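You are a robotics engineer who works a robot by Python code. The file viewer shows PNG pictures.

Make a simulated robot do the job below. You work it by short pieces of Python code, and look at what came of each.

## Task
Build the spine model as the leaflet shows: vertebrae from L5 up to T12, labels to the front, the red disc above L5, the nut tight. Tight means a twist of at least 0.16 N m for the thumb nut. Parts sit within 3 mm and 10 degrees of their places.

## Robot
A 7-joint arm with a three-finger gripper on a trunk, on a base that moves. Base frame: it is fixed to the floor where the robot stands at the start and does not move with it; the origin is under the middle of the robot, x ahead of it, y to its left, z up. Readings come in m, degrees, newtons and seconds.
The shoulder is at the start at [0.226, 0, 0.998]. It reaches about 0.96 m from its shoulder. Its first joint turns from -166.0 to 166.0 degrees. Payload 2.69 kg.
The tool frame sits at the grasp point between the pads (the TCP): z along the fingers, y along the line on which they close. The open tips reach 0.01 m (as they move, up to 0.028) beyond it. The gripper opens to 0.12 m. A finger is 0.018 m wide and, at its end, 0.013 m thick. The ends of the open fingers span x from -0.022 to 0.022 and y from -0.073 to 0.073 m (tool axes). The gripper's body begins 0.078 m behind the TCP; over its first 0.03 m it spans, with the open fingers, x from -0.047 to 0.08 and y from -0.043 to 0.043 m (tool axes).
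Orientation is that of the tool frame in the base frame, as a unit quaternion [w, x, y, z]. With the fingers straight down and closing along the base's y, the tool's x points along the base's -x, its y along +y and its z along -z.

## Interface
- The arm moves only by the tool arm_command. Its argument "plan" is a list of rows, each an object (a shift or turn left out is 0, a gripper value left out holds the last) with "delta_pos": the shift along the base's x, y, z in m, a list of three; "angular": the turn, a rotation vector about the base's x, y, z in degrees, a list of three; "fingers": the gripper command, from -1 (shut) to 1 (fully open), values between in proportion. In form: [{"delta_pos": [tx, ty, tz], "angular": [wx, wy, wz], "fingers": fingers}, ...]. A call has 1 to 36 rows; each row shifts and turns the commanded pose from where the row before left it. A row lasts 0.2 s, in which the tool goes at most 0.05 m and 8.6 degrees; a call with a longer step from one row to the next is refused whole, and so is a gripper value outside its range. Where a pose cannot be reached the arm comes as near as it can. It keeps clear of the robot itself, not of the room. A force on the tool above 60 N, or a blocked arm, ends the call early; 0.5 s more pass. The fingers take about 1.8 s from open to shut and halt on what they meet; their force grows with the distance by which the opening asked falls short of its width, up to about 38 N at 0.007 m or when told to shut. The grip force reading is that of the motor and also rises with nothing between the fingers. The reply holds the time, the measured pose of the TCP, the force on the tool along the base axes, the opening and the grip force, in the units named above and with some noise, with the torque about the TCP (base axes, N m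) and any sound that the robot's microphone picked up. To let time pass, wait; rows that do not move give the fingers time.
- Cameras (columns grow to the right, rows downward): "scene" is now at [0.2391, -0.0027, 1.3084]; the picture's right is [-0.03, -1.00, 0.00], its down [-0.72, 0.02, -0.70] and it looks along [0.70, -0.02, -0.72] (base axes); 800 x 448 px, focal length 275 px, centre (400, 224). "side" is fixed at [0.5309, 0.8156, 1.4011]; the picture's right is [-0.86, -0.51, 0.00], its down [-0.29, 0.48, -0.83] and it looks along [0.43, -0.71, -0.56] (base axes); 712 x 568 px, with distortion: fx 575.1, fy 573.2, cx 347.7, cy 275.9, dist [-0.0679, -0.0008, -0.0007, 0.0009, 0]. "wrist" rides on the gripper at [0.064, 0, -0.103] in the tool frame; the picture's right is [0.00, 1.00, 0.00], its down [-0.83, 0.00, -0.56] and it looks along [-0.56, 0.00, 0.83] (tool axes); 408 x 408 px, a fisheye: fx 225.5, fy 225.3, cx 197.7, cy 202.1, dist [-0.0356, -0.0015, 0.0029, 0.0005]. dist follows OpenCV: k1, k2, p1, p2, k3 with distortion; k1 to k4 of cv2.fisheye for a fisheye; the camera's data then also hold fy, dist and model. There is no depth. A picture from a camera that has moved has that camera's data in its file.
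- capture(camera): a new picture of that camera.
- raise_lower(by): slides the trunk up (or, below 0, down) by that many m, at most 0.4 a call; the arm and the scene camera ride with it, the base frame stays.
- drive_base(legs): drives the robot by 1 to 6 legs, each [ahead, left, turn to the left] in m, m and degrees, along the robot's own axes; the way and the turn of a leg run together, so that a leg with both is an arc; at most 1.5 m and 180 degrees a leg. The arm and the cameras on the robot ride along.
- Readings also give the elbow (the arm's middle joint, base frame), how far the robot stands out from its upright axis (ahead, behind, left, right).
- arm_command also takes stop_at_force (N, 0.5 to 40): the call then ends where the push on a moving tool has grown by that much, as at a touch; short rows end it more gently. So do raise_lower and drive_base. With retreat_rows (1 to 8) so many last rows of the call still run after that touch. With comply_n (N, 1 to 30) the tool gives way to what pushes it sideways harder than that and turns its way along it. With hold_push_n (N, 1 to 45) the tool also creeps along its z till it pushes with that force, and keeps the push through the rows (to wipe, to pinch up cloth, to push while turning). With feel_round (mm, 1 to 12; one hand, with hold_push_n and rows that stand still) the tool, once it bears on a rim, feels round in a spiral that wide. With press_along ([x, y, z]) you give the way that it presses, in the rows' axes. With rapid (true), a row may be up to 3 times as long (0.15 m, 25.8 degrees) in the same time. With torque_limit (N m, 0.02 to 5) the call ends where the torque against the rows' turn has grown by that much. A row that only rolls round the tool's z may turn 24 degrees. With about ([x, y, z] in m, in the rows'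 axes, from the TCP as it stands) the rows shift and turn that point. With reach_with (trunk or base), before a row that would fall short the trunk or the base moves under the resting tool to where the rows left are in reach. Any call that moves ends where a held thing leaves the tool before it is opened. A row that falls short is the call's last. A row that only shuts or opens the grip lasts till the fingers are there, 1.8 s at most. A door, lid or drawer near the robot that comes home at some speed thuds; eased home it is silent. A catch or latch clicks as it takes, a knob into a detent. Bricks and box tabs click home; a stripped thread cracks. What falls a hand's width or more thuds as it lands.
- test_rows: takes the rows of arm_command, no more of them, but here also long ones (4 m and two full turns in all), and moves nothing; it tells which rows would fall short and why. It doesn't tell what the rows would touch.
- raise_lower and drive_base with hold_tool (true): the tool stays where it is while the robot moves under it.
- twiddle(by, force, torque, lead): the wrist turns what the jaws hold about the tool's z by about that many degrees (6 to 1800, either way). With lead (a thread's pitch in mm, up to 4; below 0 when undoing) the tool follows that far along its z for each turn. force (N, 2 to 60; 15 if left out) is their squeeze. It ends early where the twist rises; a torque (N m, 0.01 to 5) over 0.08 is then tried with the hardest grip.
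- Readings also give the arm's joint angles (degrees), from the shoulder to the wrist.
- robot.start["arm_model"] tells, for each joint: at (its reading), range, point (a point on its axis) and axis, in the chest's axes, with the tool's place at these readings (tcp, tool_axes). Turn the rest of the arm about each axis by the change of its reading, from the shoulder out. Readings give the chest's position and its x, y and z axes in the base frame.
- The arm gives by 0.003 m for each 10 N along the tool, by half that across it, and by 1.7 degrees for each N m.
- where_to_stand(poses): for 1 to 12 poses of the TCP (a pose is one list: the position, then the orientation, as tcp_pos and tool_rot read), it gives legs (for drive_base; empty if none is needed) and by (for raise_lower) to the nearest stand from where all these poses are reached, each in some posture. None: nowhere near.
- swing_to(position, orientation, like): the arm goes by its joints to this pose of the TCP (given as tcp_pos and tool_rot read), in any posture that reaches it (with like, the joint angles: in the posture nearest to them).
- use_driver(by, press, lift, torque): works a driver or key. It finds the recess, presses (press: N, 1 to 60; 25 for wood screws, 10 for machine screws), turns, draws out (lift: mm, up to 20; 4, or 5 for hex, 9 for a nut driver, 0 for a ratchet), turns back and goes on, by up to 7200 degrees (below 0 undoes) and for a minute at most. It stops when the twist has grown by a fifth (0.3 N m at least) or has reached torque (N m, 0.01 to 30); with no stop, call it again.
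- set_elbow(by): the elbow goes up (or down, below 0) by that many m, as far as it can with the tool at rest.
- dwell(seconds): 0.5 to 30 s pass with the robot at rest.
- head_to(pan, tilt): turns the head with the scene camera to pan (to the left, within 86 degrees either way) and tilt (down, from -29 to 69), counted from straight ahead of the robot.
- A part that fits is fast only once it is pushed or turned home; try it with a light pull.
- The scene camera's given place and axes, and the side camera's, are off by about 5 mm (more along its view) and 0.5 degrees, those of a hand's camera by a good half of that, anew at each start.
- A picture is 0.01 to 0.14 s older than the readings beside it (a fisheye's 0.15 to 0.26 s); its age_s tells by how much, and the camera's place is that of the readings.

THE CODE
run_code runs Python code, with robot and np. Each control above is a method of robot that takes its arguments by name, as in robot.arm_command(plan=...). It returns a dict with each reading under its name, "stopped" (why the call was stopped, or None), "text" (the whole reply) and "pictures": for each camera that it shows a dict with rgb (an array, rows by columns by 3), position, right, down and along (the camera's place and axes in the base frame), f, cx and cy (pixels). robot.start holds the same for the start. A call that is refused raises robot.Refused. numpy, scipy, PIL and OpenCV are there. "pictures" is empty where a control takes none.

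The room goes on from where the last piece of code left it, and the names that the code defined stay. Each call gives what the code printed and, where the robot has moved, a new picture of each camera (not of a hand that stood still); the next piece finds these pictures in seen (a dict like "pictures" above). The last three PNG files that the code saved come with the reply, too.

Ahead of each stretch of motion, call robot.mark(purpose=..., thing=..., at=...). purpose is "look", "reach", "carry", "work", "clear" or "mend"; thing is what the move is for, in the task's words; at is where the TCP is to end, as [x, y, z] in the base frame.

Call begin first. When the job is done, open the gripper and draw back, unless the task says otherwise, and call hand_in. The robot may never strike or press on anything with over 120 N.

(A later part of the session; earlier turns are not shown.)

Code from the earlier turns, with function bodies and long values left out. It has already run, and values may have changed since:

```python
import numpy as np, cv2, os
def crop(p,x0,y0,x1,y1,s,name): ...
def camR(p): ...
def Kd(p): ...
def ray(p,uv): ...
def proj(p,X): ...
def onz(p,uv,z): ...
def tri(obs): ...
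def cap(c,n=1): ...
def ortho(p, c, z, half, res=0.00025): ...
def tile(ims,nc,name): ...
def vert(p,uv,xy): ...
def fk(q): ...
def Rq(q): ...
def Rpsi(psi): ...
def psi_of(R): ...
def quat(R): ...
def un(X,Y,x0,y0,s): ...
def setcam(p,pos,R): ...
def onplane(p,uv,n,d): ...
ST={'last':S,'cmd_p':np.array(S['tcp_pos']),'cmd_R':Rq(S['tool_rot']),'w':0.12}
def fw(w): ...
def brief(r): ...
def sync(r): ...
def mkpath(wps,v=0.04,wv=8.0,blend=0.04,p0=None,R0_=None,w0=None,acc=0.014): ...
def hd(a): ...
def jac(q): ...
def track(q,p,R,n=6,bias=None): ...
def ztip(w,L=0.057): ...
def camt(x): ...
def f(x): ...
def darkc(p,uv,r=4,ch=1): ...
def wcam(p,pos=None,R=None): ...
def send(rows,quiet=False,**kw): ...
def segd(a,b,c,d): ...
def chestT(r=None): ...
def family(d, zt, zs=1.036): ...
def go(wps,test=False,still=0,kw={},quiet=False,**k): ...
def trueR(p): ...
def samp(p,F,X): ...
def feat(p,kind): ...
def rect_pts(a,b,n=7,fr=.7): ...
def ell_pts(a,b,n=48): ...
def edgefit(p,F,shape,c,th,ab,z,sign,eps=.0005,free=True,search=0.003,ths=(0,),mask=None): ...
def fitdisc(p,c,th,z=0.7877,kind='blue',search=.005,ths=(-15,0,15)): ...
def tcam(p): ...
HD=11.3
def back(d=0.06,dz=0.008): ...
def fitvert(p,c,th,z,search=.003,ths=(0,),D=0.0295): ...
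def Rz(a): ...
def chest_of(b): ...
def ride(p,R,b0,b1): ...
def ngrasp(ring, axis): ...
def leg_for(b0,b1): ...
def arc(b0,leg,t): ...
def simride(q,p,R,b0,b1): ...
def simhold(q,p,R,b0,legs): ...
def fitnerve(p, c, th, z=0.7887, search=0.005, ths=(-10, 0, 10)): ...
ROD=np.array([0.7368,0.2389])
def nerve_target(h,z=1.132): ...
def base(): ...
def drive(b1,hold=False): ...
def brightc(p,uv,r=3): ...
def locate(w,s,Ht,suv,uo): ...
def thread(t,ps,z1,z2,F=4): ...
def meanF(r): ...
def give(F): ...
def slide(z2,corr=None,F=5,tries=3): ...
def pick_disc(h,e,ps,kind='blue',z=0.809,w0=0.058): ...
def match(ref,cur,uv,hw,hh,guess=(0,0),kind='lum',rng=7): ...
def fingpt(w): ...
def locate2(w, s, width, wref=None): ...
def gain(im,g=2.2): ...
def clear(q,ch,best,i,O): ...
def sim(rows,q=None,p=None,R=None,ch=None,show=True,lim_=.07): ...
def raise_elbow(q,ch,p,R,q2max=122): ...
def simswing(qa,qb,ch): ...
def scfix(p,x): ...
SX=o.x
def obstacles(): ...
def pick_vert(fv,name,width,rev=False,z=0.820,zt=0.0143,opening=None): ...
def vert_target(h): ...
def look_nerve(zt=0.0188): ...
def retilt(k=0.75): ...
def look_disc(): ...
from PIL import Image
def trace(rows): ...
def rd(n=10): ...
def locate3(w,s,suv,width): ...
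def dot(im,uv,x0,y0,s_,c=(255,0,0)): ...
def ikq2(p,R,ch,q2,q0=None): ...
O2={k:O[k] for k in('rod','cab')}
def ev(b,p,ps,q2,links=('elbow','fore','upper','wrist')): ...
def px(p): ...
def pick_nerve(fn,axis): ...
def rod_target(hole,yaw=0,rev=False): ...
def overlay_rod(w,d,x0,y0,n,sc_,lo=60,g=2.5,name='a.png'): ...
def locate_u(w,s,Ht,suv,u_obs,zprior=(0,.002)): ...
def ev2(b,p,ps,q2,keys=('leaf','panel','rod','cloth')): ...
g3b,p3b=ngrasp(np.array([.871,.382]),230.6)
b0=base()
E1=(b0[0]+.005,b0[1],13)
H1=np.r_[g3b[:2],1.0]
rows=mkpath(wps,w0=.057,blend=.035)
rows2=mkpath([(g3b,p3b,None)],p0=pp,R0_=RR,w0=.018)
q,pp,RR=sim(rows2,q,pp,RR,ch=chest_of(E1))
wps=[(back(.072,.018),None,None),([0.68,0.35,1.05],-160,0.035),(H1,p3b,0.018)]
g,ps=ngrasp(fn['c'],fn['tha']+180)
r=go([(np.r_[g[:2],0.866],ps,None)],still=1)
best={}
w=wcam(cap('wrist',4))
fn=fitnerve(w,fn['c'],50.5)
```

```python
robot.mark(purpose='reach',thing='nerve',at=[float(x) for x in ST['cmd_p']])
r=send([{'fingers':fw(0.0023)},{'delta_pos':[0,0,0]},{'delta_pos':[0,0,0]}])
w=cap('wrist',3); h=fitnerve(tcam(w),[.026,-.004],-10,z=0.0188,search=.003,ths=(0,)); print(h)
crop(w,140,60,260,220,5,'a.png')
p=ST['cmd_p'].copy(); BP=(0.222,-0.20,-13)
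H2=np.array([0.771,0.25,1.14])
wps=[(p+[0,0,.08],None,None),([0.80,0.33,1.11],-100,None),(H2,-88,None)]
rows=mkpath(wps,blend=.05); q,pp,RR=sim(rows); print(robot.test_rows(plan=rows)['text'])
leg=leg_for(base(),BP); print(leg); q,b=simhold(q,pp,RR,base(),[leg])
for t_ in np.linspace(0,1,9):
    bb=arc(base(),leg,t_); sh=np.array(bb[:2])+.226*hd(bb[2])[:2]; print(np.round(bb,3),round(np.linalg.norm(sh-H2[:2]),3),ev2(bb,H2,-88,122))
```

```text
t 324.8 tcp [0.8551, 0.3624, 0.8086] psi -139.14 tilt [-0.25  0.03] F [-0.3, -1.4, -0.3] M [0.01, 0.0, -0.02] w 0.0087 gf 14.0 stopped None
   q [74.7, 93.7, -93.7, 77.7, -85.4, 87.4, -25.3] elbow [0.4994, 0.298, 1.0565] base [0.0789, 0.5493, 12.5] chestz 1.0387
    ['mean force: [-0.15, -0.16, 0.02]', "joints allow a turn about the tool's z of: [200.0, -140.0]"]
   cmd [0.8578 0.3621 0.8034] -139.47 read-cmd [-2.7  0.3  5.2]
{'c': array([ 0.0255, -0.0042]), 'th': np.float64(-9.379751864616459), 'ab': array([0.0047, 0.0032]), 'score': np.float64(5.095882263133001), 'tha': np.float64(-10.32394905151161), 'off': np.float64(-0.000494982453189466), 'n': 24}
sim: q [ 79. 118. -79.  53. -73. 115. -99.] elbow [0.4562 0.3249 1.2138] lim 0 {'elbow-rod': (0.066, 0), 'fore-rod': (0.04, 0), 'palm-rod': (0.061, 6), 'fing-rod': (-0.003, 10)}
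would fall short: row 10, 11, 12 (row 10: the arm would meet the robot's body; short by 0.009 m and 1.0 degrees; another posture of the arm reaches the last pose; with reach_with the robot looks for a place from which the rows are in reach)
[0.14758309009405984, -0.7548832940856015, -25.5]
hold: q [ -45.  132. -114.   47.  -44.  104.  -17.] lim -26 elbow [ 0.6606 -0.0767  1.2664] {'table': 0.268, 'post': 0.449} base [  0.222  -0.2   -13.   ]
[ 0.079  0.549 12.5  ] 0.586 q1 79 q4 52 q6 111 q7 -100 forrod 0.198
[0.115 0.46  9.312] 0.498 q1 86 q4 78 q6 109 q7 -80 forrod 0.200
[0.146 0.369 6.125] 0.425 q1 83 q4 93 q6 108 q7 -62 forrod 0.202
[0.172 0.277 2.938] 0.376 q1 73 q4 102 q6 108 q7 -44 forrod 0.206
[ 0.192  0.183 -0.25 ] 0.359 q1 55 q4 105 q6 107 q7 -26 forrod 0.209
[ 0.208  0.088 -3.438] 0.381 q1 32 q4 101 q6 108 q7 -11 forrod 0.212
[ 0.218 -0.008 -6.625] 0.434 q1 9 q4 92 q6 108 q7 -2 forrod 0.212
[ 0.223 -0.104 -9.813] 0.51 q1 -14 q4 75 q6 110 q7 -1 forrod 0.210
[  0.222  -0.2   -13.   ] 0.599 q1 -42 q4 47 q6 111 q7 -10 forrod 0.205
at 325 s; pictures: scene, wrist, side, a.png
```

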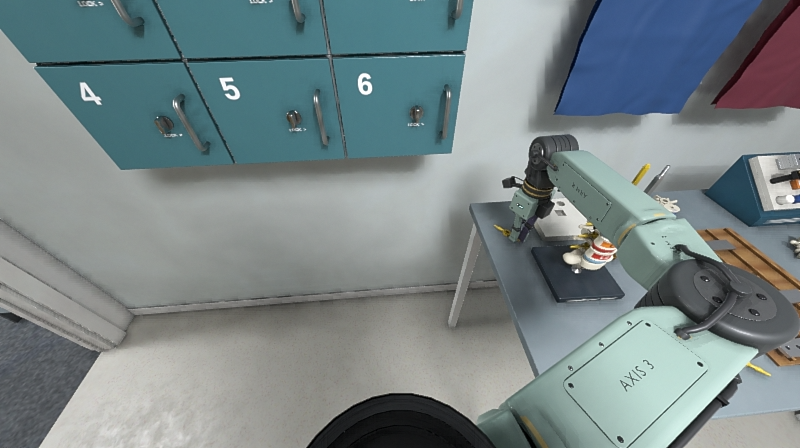

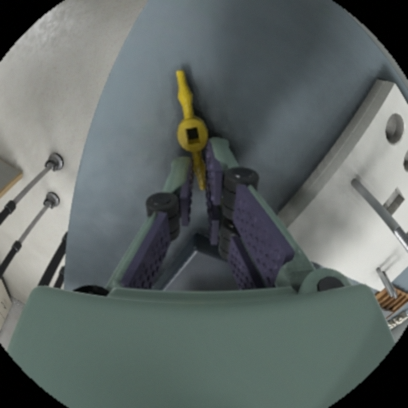

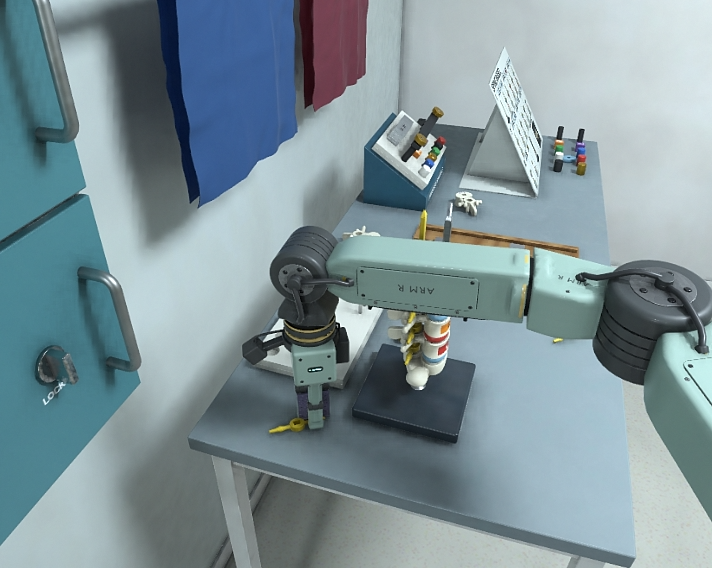

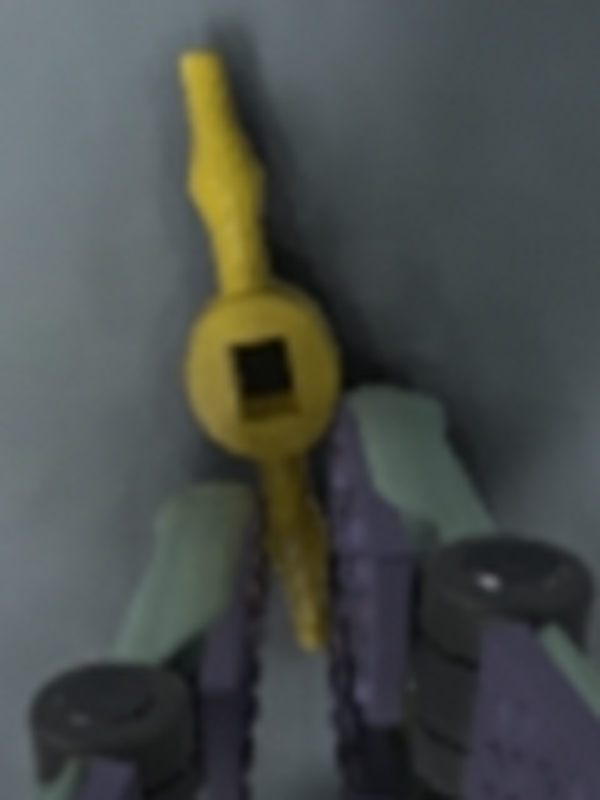

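```python
r=send([{'fingers':-1},{'delta_pos':[0,0,0]}])
w=cap('wrist',3); h=fitnerve(tcam(w),[.026,-.004],-10,z=0.0188,search=.003,ths=(0,)); print(h)
crop(w,140,60,260,220,5,'a.png')
```

```text
t 330.2 tcp [0.8551, 0.3624, 0.8086] psi -139.14 tilt [-0.25  0.03] F [-0.5, -0.1, 0.0] M [0.02, -0.03, 0.02] w 0.0087 gf 14.0 stopped None
   q [74.7, 93.7, -93.7, 77.7, -85.4, 87.4, -25.3] elbow [0.4994, 0.298, 1.0565] base [0.0789, 0.5493, 12.5] chestz 1.0387
    ['mean force: [-0.07, 0.01, 0.06]', "joints allow a turn about the tool's z of: [200.0, -140.0]"]
   cmd [0.8578 0.3621 0.8034] -139.47 read-cmd [-2.7  0.3  5.2]
{'c': array([ 0.0255, -0.0042]), 'th': np.float64(-9.442126138150725), 'ab': array([0.0047, 0.0032]), 'score': np.float64(5.115118298689741), 'tha': np.float64(-10.378671545588123), 'off': np.float64(-0.00048444731737672564), 'n': 24}
at 330 s; pictures: scene, wrist, side, a.png
```

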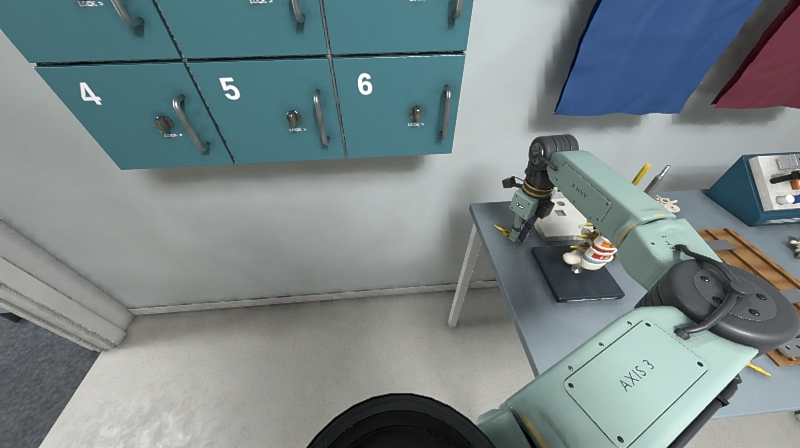

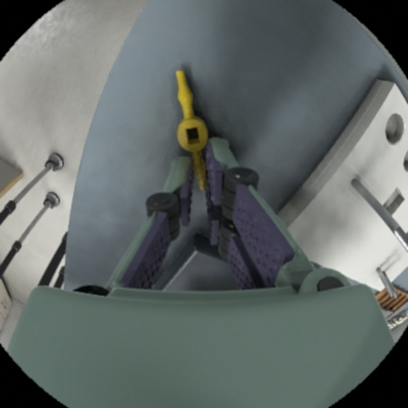

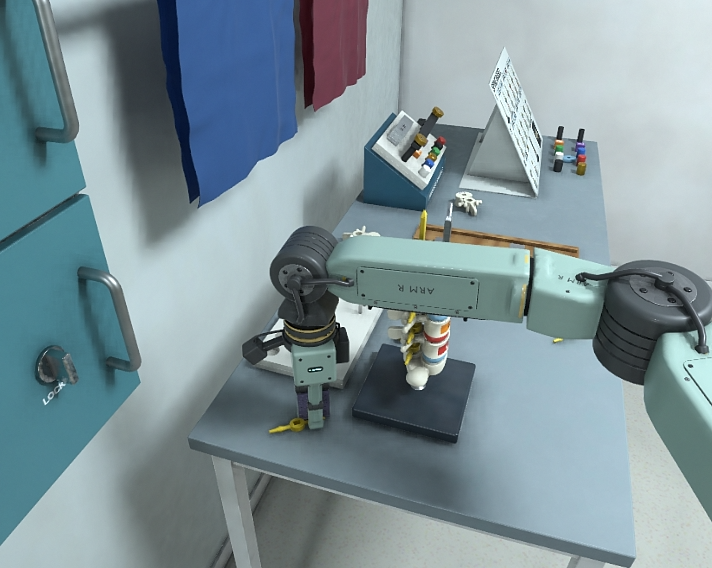

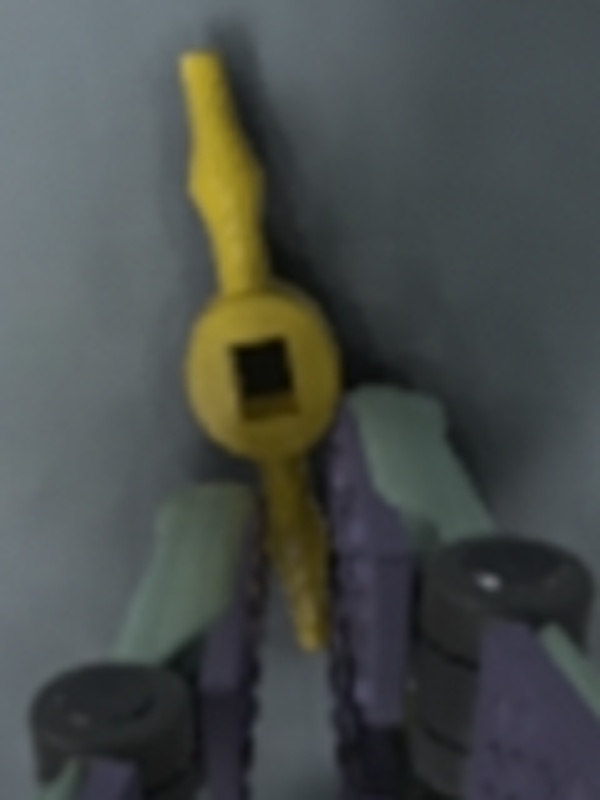

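```python
ST['w']=0.0
M2=(0.075,0.22,-12); H2=np.array([0.80,0.335,1.10])
wps=[(p+[0,0,.10],None,None),(H2,-92,None)]
rows=mkpath(wps,blend=.05); q,pp,RR=sim(rows); print(robot.test_rows(plan=rows)['text'])
leg=leg_for(base(),M2); print(leg); q,b=simhold(q,pp,RR,base(),[leg])
for t_ in np.linspace(0,1,5):
    bb=arc(base(),leg,t_); sh=np.array(bb[:2])+.226*hd(bb[2])[:2]; print(np.round(bb,3),round(np.linalg.norm(sh-H2[:2]),3),ev2(bb,H2,-92,116))
```

```text
sim: q [ 78. 113. -75.  67. -73. 112. -79.] elbow [0.4693 0.3185 1.19  ] lim 3 {'elbow-rod': (0.066, 0), 'fore-rod': (0.04, 0), 'palm-rod': (0.064, 6), 'fing-rod': (0.044, 10)}
every row is in reach
[-0.005377677502884339, -0.3318019461839717, -24.5]
hold: q [ 15. 123. -83.  77. -59. 103. -33.] lim 1 elbow [0.5786 0.0669 1.236 ] {'table': 0.336, 'post': 0.42} base [  0.075   0.22  -12.   ]
[ 0.079  0.549 12.5  ] 0.565 q1 77 q4 66 q6 109 q7 -80 forrod 0.167
[0.091 0.467 6.375] 0.509 q1 70 q4 81 q6 109 q7 -62 elbrod 0.150
[0.095 0.384 0.25 ] 0.482 q1 56 q4 87 q6 108 q7 -47 elbrod 0.138
[ 0.089  0.302 -5.875] 0.489 q1 36 q4 86 q6 108 q7 -35 elbrod 0.133
[  0.075   0.22  -12.   ] 0.529 q1 13 q4 76 q6 109 q7 -29 elbrod 0.130
at 330 s; pictures: scene, wrist, side
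```

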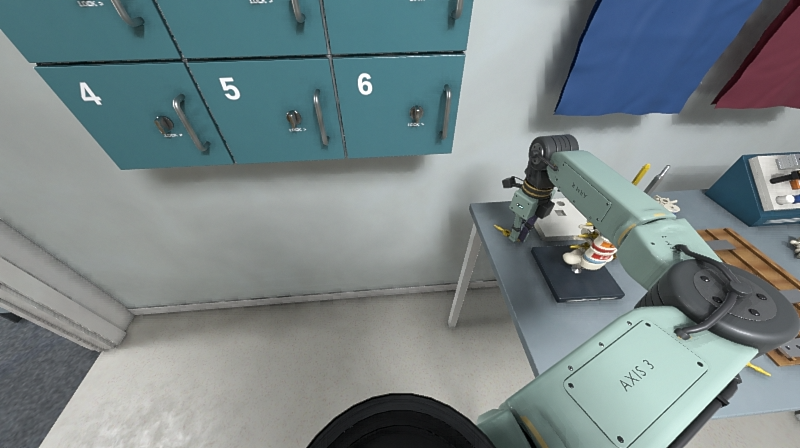

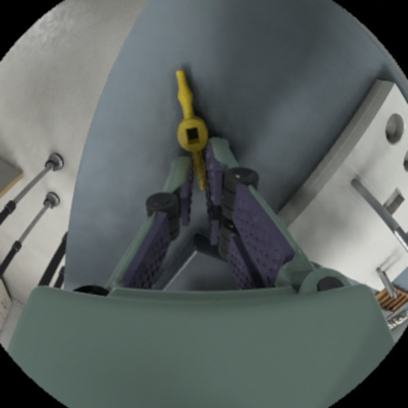

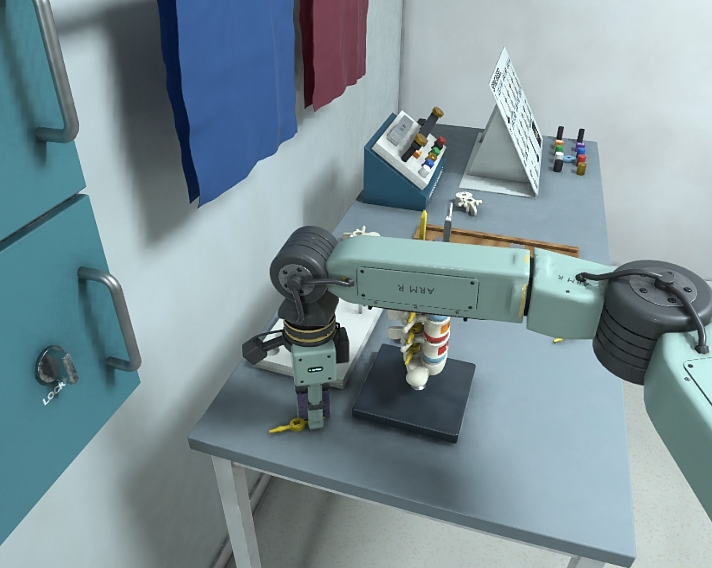

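```python
ST['cmd_p']=ST['cmd_p']+[-0.0022,0,0.0036]; p=ST['cmd_p'].copy()
t,ps=nerve_target(h)
robot.mark(purpose='carry',thing='nerve',at=[float(t[0]),float(t[1]),1.04])
r=go([(p+[0,0,.10],None,None),(H2,-92,None)],blend=.05)
w=cap('wrist',3); h=fitnerve(tcam(w),[.026,-.004],-10,z=0.0188,search=.003,ths=(0,)); print(h)
assert h['score']>3 and abs(h['c'][0]-.0255)<.002 and r['width']>.006
r=drive(M2,hold=True)
t,ps=nerve_target(h)
r=go([([0.778,0.285,1.137],ps,None),(t,ps,None)],blend=.02,still=2,v=.03,acc=.01)
w,s,h,d=look_nerve()
```

```text
t 332.9 tcp [0.8004, 0.3345, 1.1018] psi -91.62 tilt [-0.08 -0.08] F [-0.3, -0.2, 0.5] M [-0.01, -0.01, -0.01] w 0.0087 gf 13.8 stopped None
   q [77.8, 113.7, -74.7, 67.1, -72.8, 112.3, -79.5] elbow [0.4687, 0.3196, 1.1934] base [0.0789, 0.5493, 12.5] chestz 1.0386
    ["joints allow a turn about the tool's z of: [40.0, -90.0]"]
   cmd [0.8   0.335 1.1  ] -92.00 read-cmd [ 0.4 -0.5  1.8]
{'c': array([ 0.0255, -0.0041]), 'th': np.float64(-8.222638146495846), 'ab': array([0.0048, 0.0032]), 'score': np.float64(4.523333395715725), 'tha': np.float64(-9.894570341818568), 'off': np.float64(-0.0007011301227042781), 'n': 16}
t 340.2 tcp [0.799, 0.3311, 1.1012] psi -91.78 tilt [-0.33 -0.16] F [1.2, 0.2, 0.2] M [0.04, -0.02, 0.02] w 0.0087 gf 13.2 stopped None
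   q [16.0, 122.6, -82.1, 77.6, -58.9, 103.5, -32.4] elbow [0.5808, 0.063, 1.2365] base [0.0728, 0.219, -11.8] chestz 1.0375
   cmd [0.7986 0.3316 1.0994] -92.00 read-cmd [ 0.4 -0.5  1.8]
t 342.2 tcp [0.7705, 0.22, 1.1357] psi -88.38 tilt [-0.24 -0.08] F [0.1, -0.6, -1.1] M [0.03, -0.01, -0.02] w 0.0087 gf 13.8 stopped None
   q [32.5, 120.4, -69.9, 84.0, -59.7, 110.6, -40.8] elbow [0.5384, -0.0154, 1.2319] base [0.0729, 0.219, -11.8] chestz 1.0386
    ['mean force: [0.02, -0.25, -0.35]', "joints allow a turn about the tool's z of: [210.0, -130.0]"]
   cmd [0.7708 0.2195 1.132 ] -88.59 read-cmd [-0.3  0.5  3.7]
{'c': array([ 0.0255, -0.0045]), 'th': np.float64(-13.155945888026139), 'ab': array([0.0048, 0.0032]), 'score': np.float64(6.074782651542933), 'tha': np.float64(-10.032635716392294), 'off': np.float64(-0.0003922560644474908), 'n': 24}
stud pred [147.6277 138.2317] obs [147.8913 135.4998] [147.7998 135.4859] 0.89 ring side pred [426.3735 187.9653] obs [425.761  185.5694]
offset mm [ 0.4824 -0.947   2.7278] res [-0.2152  0.1526  0.4417 -0.1295]
at 342 s; pictures: scene, wrist, side, a.png, b.png
```

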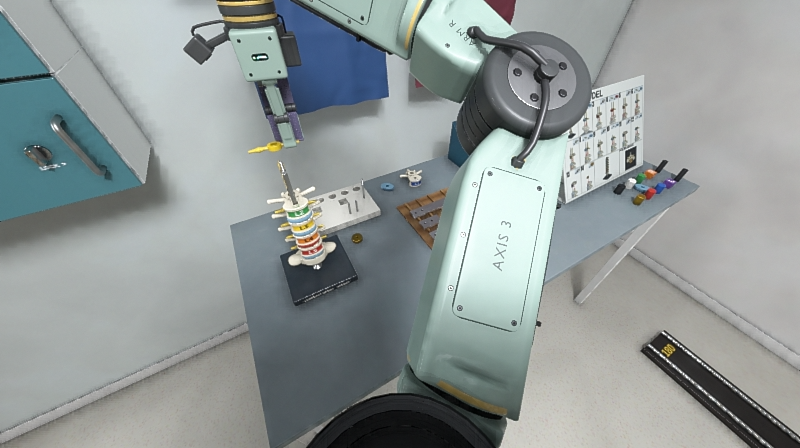

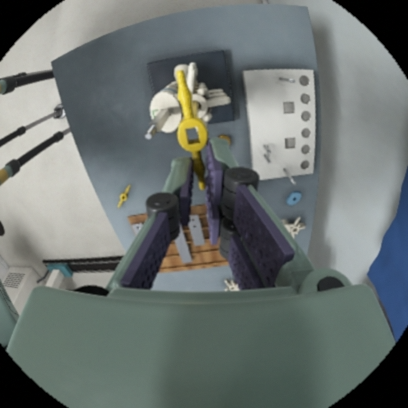

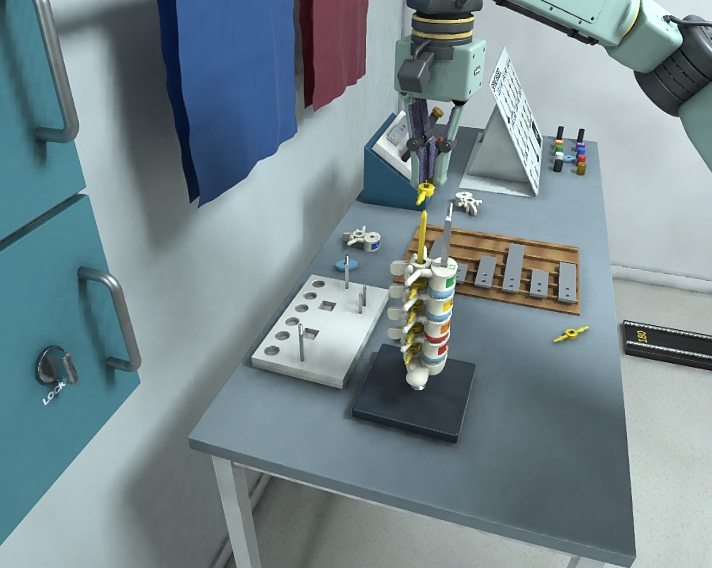

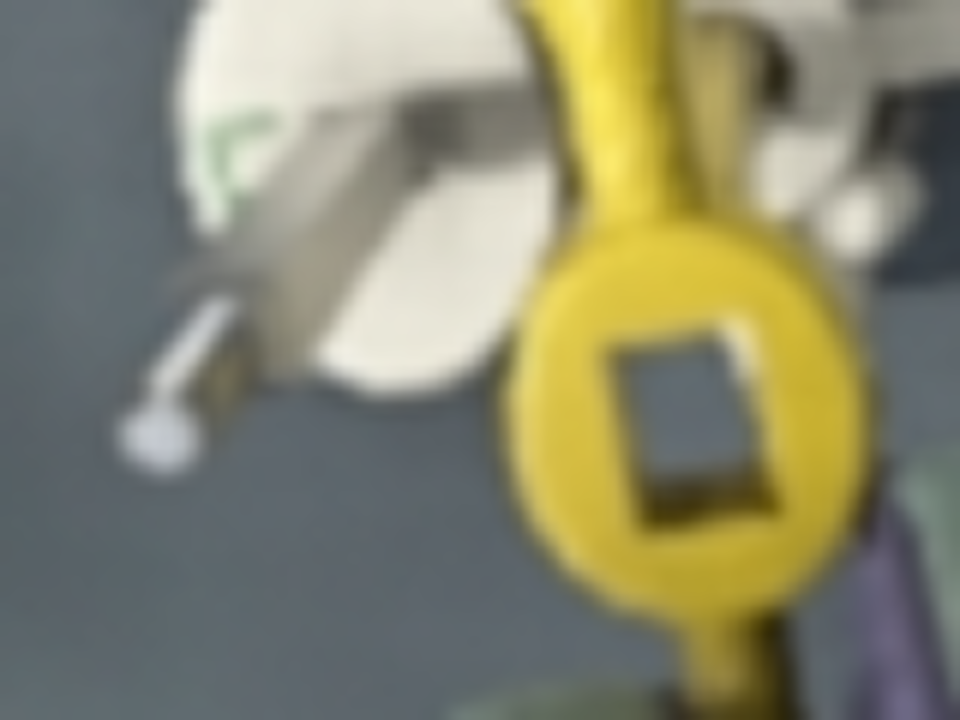

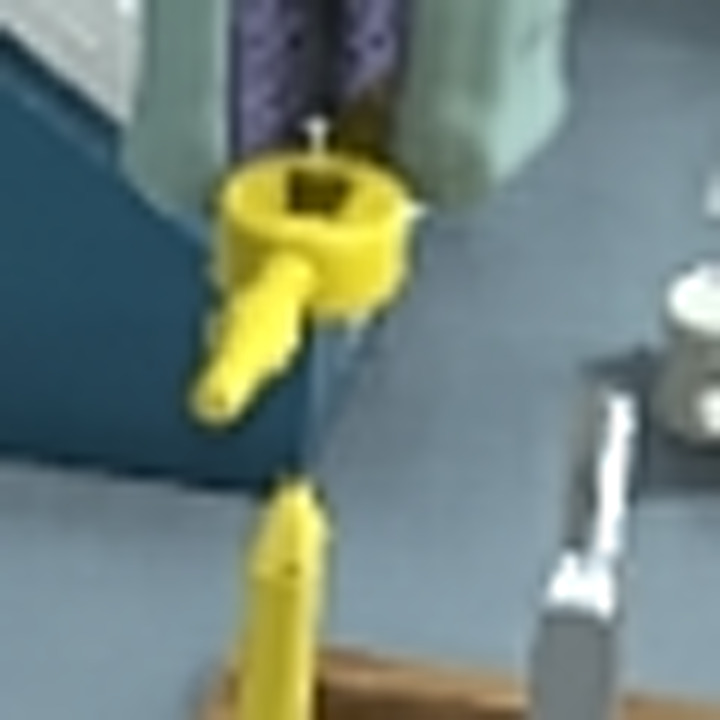

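```python
d=locate(w,s,np.r_[h['c'],0.0188],np.array([147.9,135.9]),np.array([426.1,185.6]))
ST['cmd_p']=ST['cmd_p']+d; t,ps=nerve_target(h)
robot.mark(purpose='carry',thing='nerve',at=[float(t[0]),float(t[1]),1.046])
r=thread(t,ps,1.126,1.046,F=3.0)
crop(cap('side',2),380,170,500,330,6,'a.png')
```

```text
offset mm [ 0.4601 -0.6843  2.7553] res [-0.1604  0.1134  0.3286 -0.095 ]
t 346.3 tcp [0.7715, 0.2198, 1.0474] psi -88.38 tilt [-0.16 -0.  ] F [-1.2, -0.2, 0.2] M [-0.02, -0.03, 0.0] w 0.0087 gf 13.6 stopped None
   q [35.5, 113.8, -73.8, 95.5, -64.0, 102.6, -37.1] elbow [0.544, -0.0451, 1.1891] base [0.0728, 0.219, -11.8] chestz 1.0387
    ['mean force: [-0.71, 0.07, 0.17]', "joints allow a turn about the tool's z of: [210.0, -140.0]"]
   cmd [0.7711 0.2195 1.046 ] -88.73 read-cmd [0.4 0.3 1.4]
at 346 s; pictures: scene, wrist, side, a.png
```

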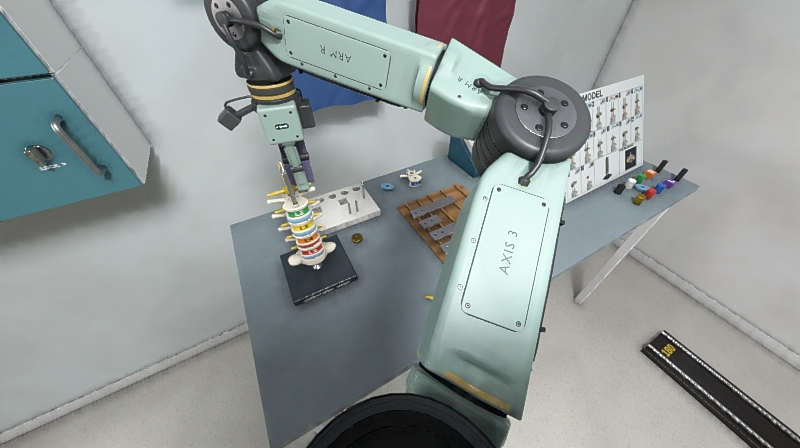

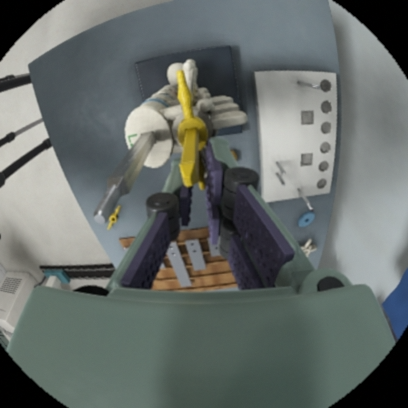

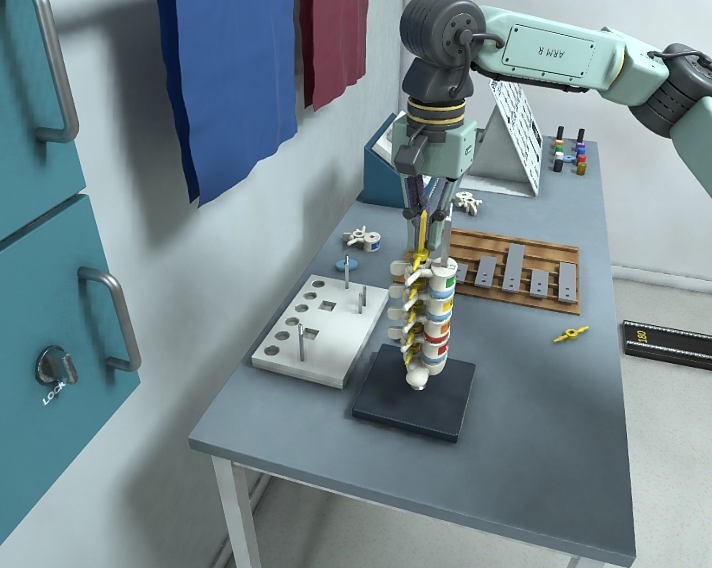

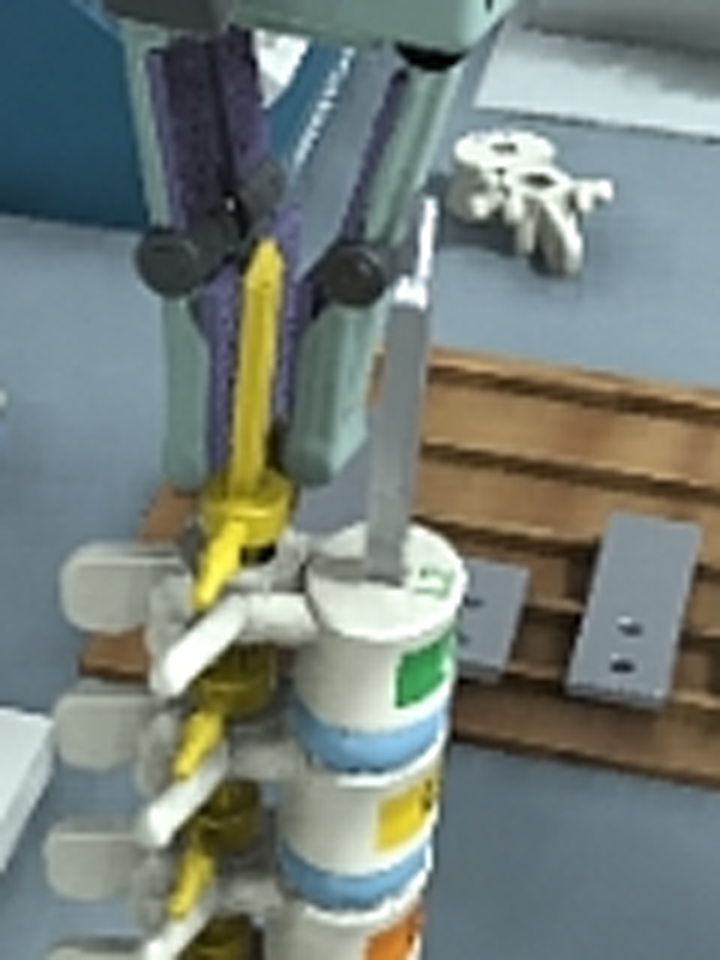

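```python
sd=cap('side',4); sc=cap('scene',4); S=scfix(sc,SX)
print('pin near disc',tri([(sd,np.array([346.7,256.5])),(S,np.array([361.5,181.]))]))
p=ST['cmd_p'].copy(); H3=np.array([0.87,0.10,1.04])
robot.mark(purpose='clear',thing='nerve',at=[float(x) for x in p+[.002,-.06,.008]])
r=send([{'fingers':fw(0.013)},{'fingers':fw(0.017)},{'delta_pos':[0,0,0]}])
crop(cap('side',2),380,210,480,350,6,'b.png')
assert r['width']>.015
robot.mark(purpose='reach',thing='blue disc',at=[1.025,-0.005,0.809])
r=go([(p+[.003,-.06,.008],None,0.017),(H3,-70,0.058)],blend=.03)
leg=leg_for(base(),BP); q,b=simhold(r['joint angles'],ST['cmd_p'],ST['cmd_R'],base(),[leg])
crop(cap('side',2),380,210,480,350,6,'c.png')
```

```text
pin near disc (array([0.9691, 0.0832, 0.8681]), [array([0.2, 0.5]), array([ 0. , -0.3])])
t 347.3 tcp [0.7715, 0.2198, 1.0474] psi -88.38 tilt [-0.16 -0.  ] F [-0.1, -0.4, -0.1] M [0.0, 0.0, -0.02] w 0.0172 gf 0.1 stopped None
   q [35.5, 113.8, -73.8, 95.5, -64.0, 102.6, -37.1] elbow [0.5419, -0.0419, 1.1922] base [0.0729, 0.219, -11.8] chestz 1.0386
    ['mean force: [-0.04, -0.04, -0.17]', "joints allow a turn about the tool's z of: [210.0, -140.0]"]
   cmd [0.7711 0.2195 1.046 ] -88.73 read-cmd [0.4 0.3 1.4]
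t 349.1 tcp [0.8688, 0.1005, 1.0416] psi -69.73 tilt [-0.42 -0.4 ] F [-0.1, -0.4, -0.4] M [0.0, 0.0, 0.01] w 0.0581 gf 0.0 stopped None
   q [33.4, 109.1, -77.6, 71.8, -75.1, 107.6, -79.5] elbow [0.5574, -0.0439, 1.1608] base [0.0729, 0.219, -11.8] chestz 1.0386
    ["joints allow a turn about the tool's z of: [250.0, -90.0]"]
   cmd [0.87 0.1  1.04] -70.00 read-cmd [-1.2  0.5  1.6]
hold: q [ -9. 115. -83.  78. -67. 101. -31.] lim 8 elbow [ 0.7685 -0.237   1.192 ] {'table': 0.323, 'post': 0.743} base [  0.222  -0.2   -13.   ]
at 349 s; pictures: scene, wrist, side, b.png, c.png
```

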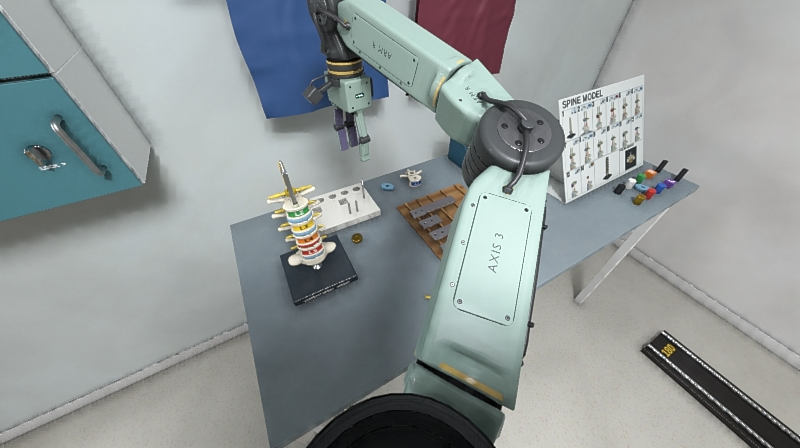

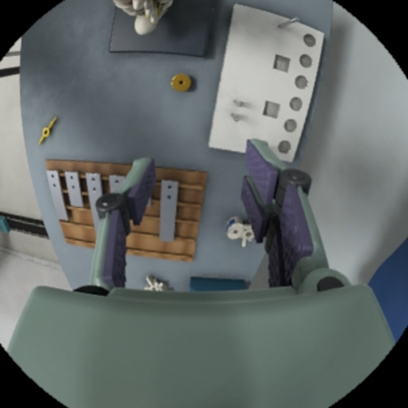

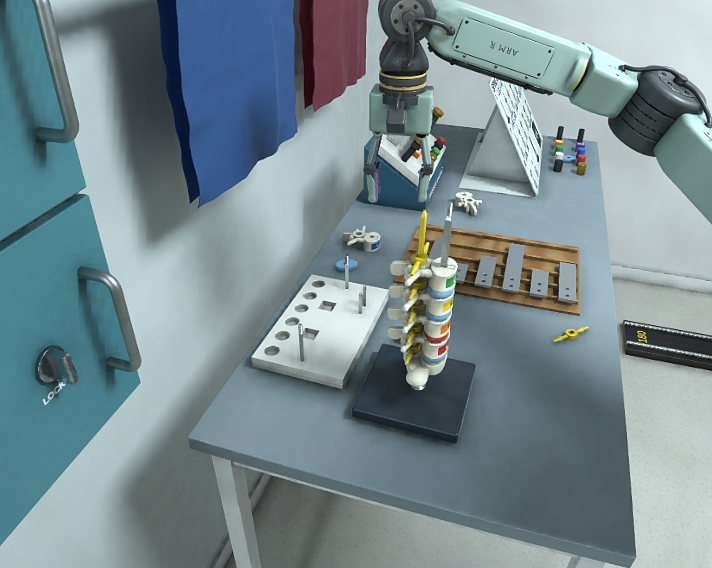

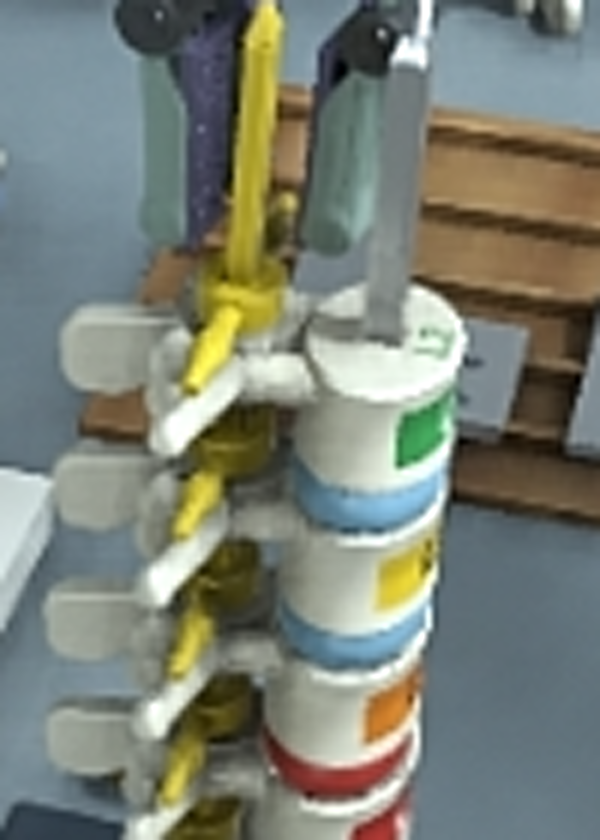

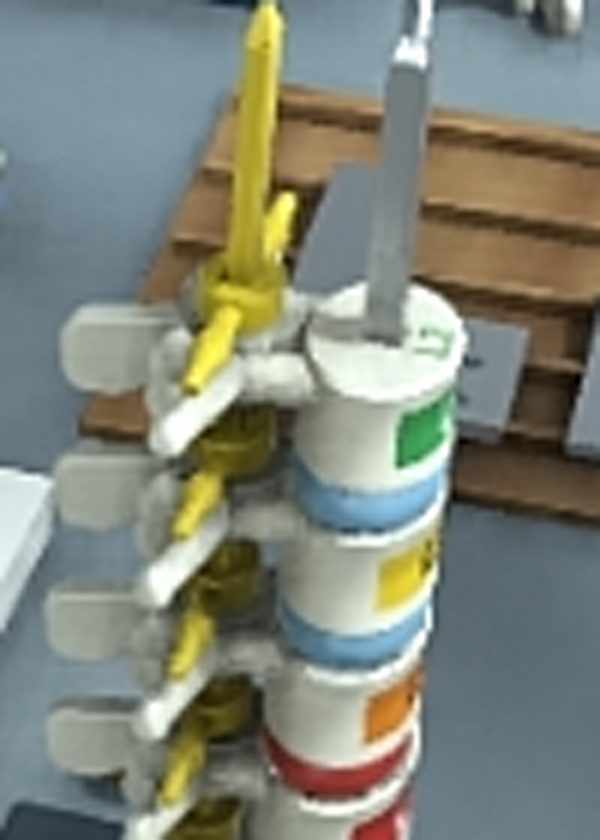

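```python
r=drive(BP,hold=True)
sc=cap('scene',4); S=scfix(sc,SX)
tile([cv2.resize(ortho(S,c,z,.06),(600,600)) for c,z in (([1.025,-.005],.7887),([1.025,-.10],.803))],2,'a.png')
try: print(fitdisc(S,[1.025,-.005],25,0.7887,search=.008))
except Exception as e: print(e)
```

```text
t 358.5 tcp [0.8721, 0.0965, 1.0417] psi -70.05 tilt [ 0.22 -0.29] F [0.2, -0.6, -0.2] M [0.03, -0.02, 0.02] w 0.0581 gf 0.0 stopped None
   q [-9.4, 115.2, -82.9, 78.9, -66.4, 101.2, -30.8] elbow [0.7743, -0.2387, 1.1956] base [0.2284, -0.2052, -13.2] chestz 1.0377
   cmd [0.8733 0.096  1.0401] -70.00 read-cmd [-1.2  0.5  1.6]
({'c': array([ 1.0266, -0.0003]), 'th': np.float64(50.72090775223859), 'ab': array([0.004 , 0.0038]), 'score': np.float64(3.4188383883603923)}, {'c': array([ 1.0261, -0.0002]), 'th': np.float64(42.08624770089865), 'ab': array([0.0247, 0.0169]), 'score': np.float64(2.017472882752321)})
at 359 s; pictures: scene, wrist, side, a.png
```

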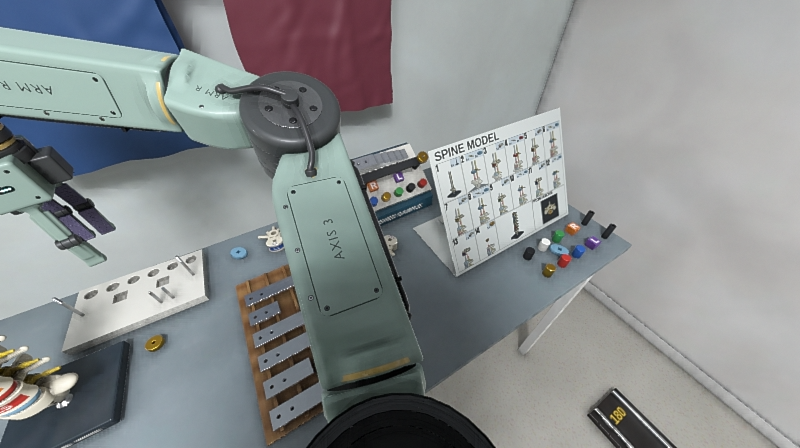

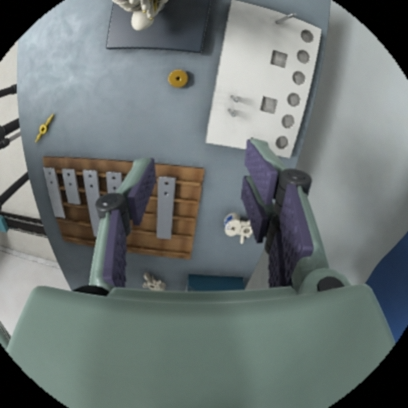

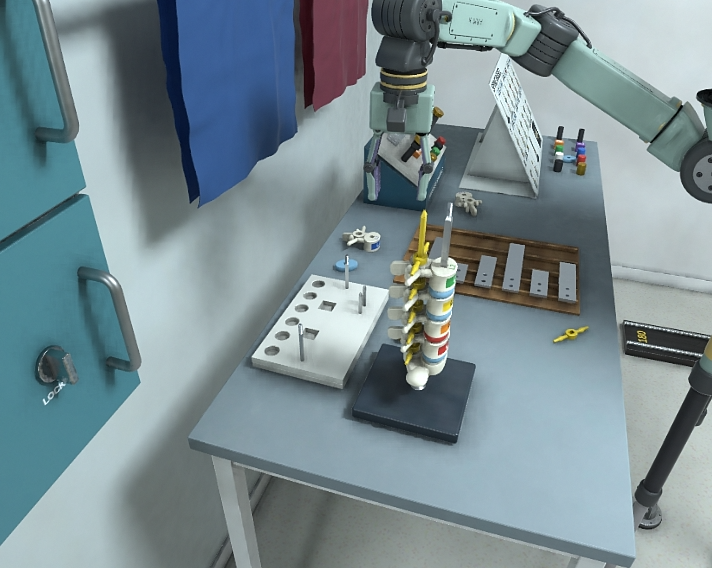

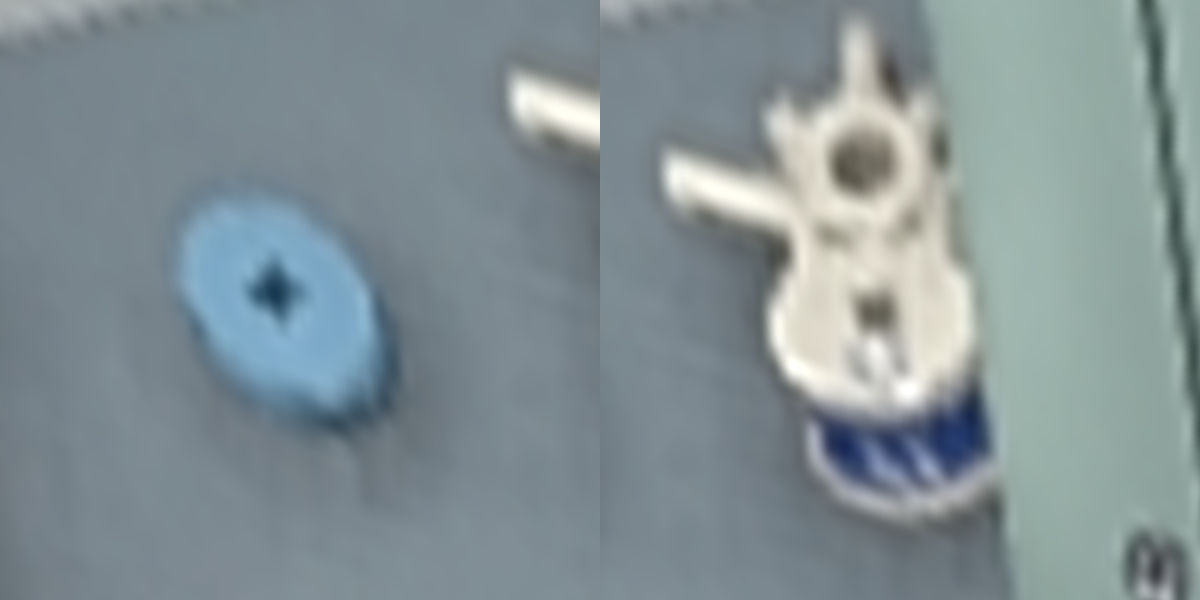

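```python
robot.mark(purpose='reach',thing='blue disc',at=[1.026,-0.003,0.809])
wps=[([1.02,0.0,0.94],-48,0.058),([1.026,-0.003,0.868],-48,0.058)]
sim(mkpath(wps)); r=go(wps,still=1,blend=.05)
w=wcam(cap('wrist',4)); hD,eD=fitdisc(w,[1.026,-.003],42,0.7887,search=.006); print(hD,eD)
Image.fromarray(ortho(w,hD['c'],0.7887,.04,res=.0001)).save('a.png'); print(proj(w,[0.9691,0.0832,0.8681]))
```

```text
sim: q [ -2.  99. -92.  69. -81.  91. -74.] elbow [ 0.8049 -0.2889  1.0899] lim 10 {}
t 361.5 tcp [1.0246, -0.0024, 0.8733] psi -48.16 tilt [ 0.22 -0.35] F [0.4, 0.7, 0.0] M [0.01, 0.03, 0.02] w 0.0581 gf 0.1 stopped None
   q [-2.2, 99.0, -91.8, 69.1, -81.3, 91.8, -73.8] elbow [0.8047, -0.2899, 1.0931] base [0.2283, -0.2052, -13.2] chestz 1.0377
    ["joints allow a turn about the tool's z of: [250.0, -100.0]"]
   cmd [ 1.026 -0.003  0.868] -48.00 read-cmd [-1.4  0.6  5.3]
{'c': array([ 1.024, -0.003]), 'th': np.float64(50.17558133370776), 'ab': array([0.0041, 0.0041]), 'score': np.float64(5.996914103866229)} {'c': array([ 1.0236, -0.0029]), 'th': np.float64(51.20583376996102), 'ab': array([0.0222, 0.0163]), 'score': np.float64(3.851813927119005)}
[234.6561  -2.4832]
at 361 s; pictures: scene, wrist, side, a.png
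```

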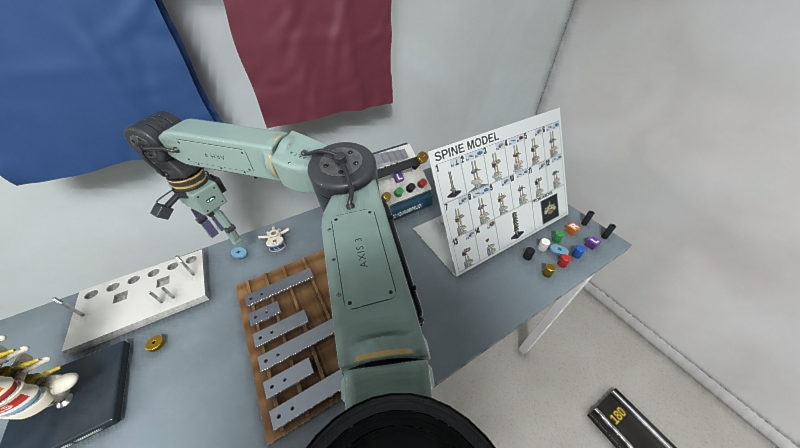

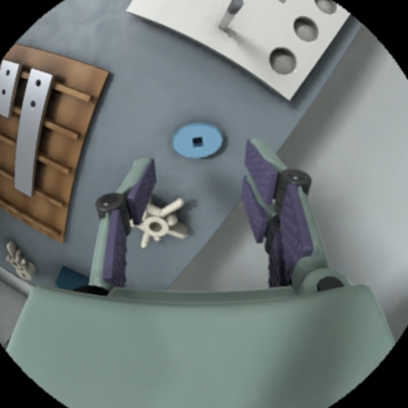

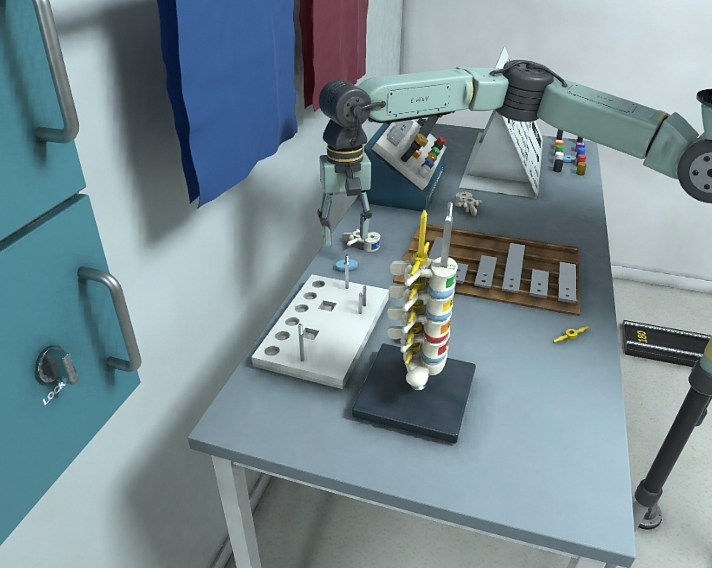

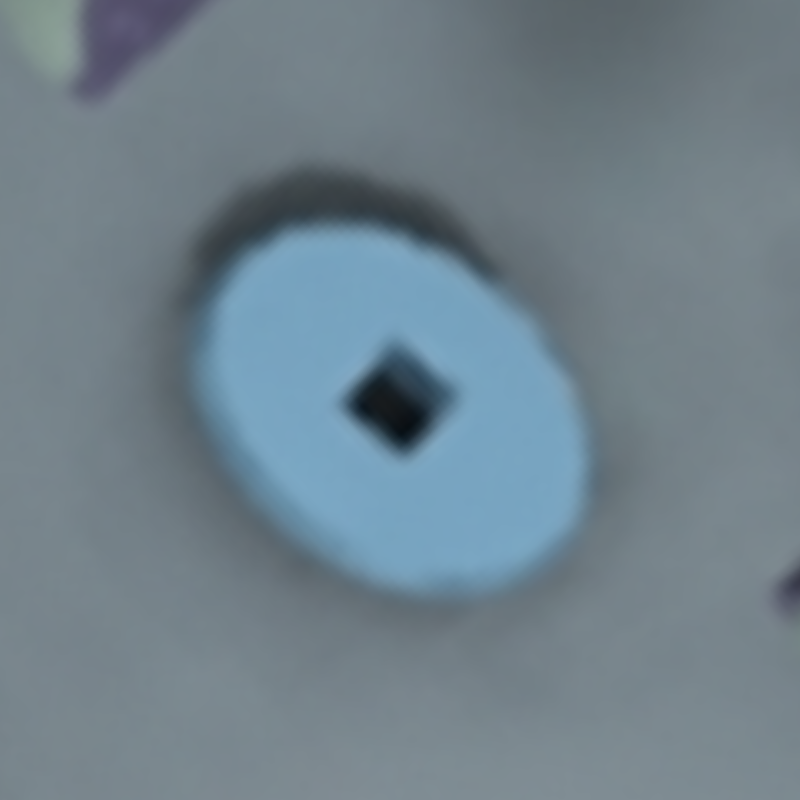

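```python
ST['cmd_p']=ST['cmd_p']+[0,0,.0025]; w=wcam(w); hD,eD=fitdisc(w,hD['c'],50,0.7887,search=.003,ths=(0,)); print(hD,eD)
hh=pick_disc(hD,eD,50.6-90,'blue',z=0.8087)
```

```text
{'c': array([ 1.0245, -0.0036]), 'th': np.float64(50.175604211153995), 'ab': array([0.0042, 0.0042]), 'score': np.float64(5.951223719743669)} {'c': array([ 1.0241, -0.0035]), 'th': np.float64(51.2035792962926), 'ab': array([0.0225, 0.0165]), 'score': np.float64(3.8234302516022094)}
t 363.9 tcp [1.0234, -0.003, 0.8115] psi -39.52 tilt [0.25 0.03] F [-0.1, 0.2, 0.1] M [0.02, -0.01, 0.0] w 0.0458 gf 17.8 stopped None
   q [-1.3, 94.3, -94.6, 71.1, -84.7, 87.0, -81.3] elbow [0.8058, -0.2929, 1.0619] base [0.2283, -0.2052, -13.2] chestz 1.0377
    ['mean force: [0.02, -0.04, 0.36]', "joints allow a turn about the tool's z of: [250.0, -90.0]"]
   cmd [ 1.0245 -0.0036  0.8087] -39.40 read-cmd [-1.1  0.6  2.8]
{'c': array([0.0007, 0.0003]), 'th': np.float64(89.74266077181451), 'ab': array([0.0043, 0.0044]), 'score': np.float64(6.05624657522814)}
at 364 s; pictures: scene, wrist, side, a.png
```

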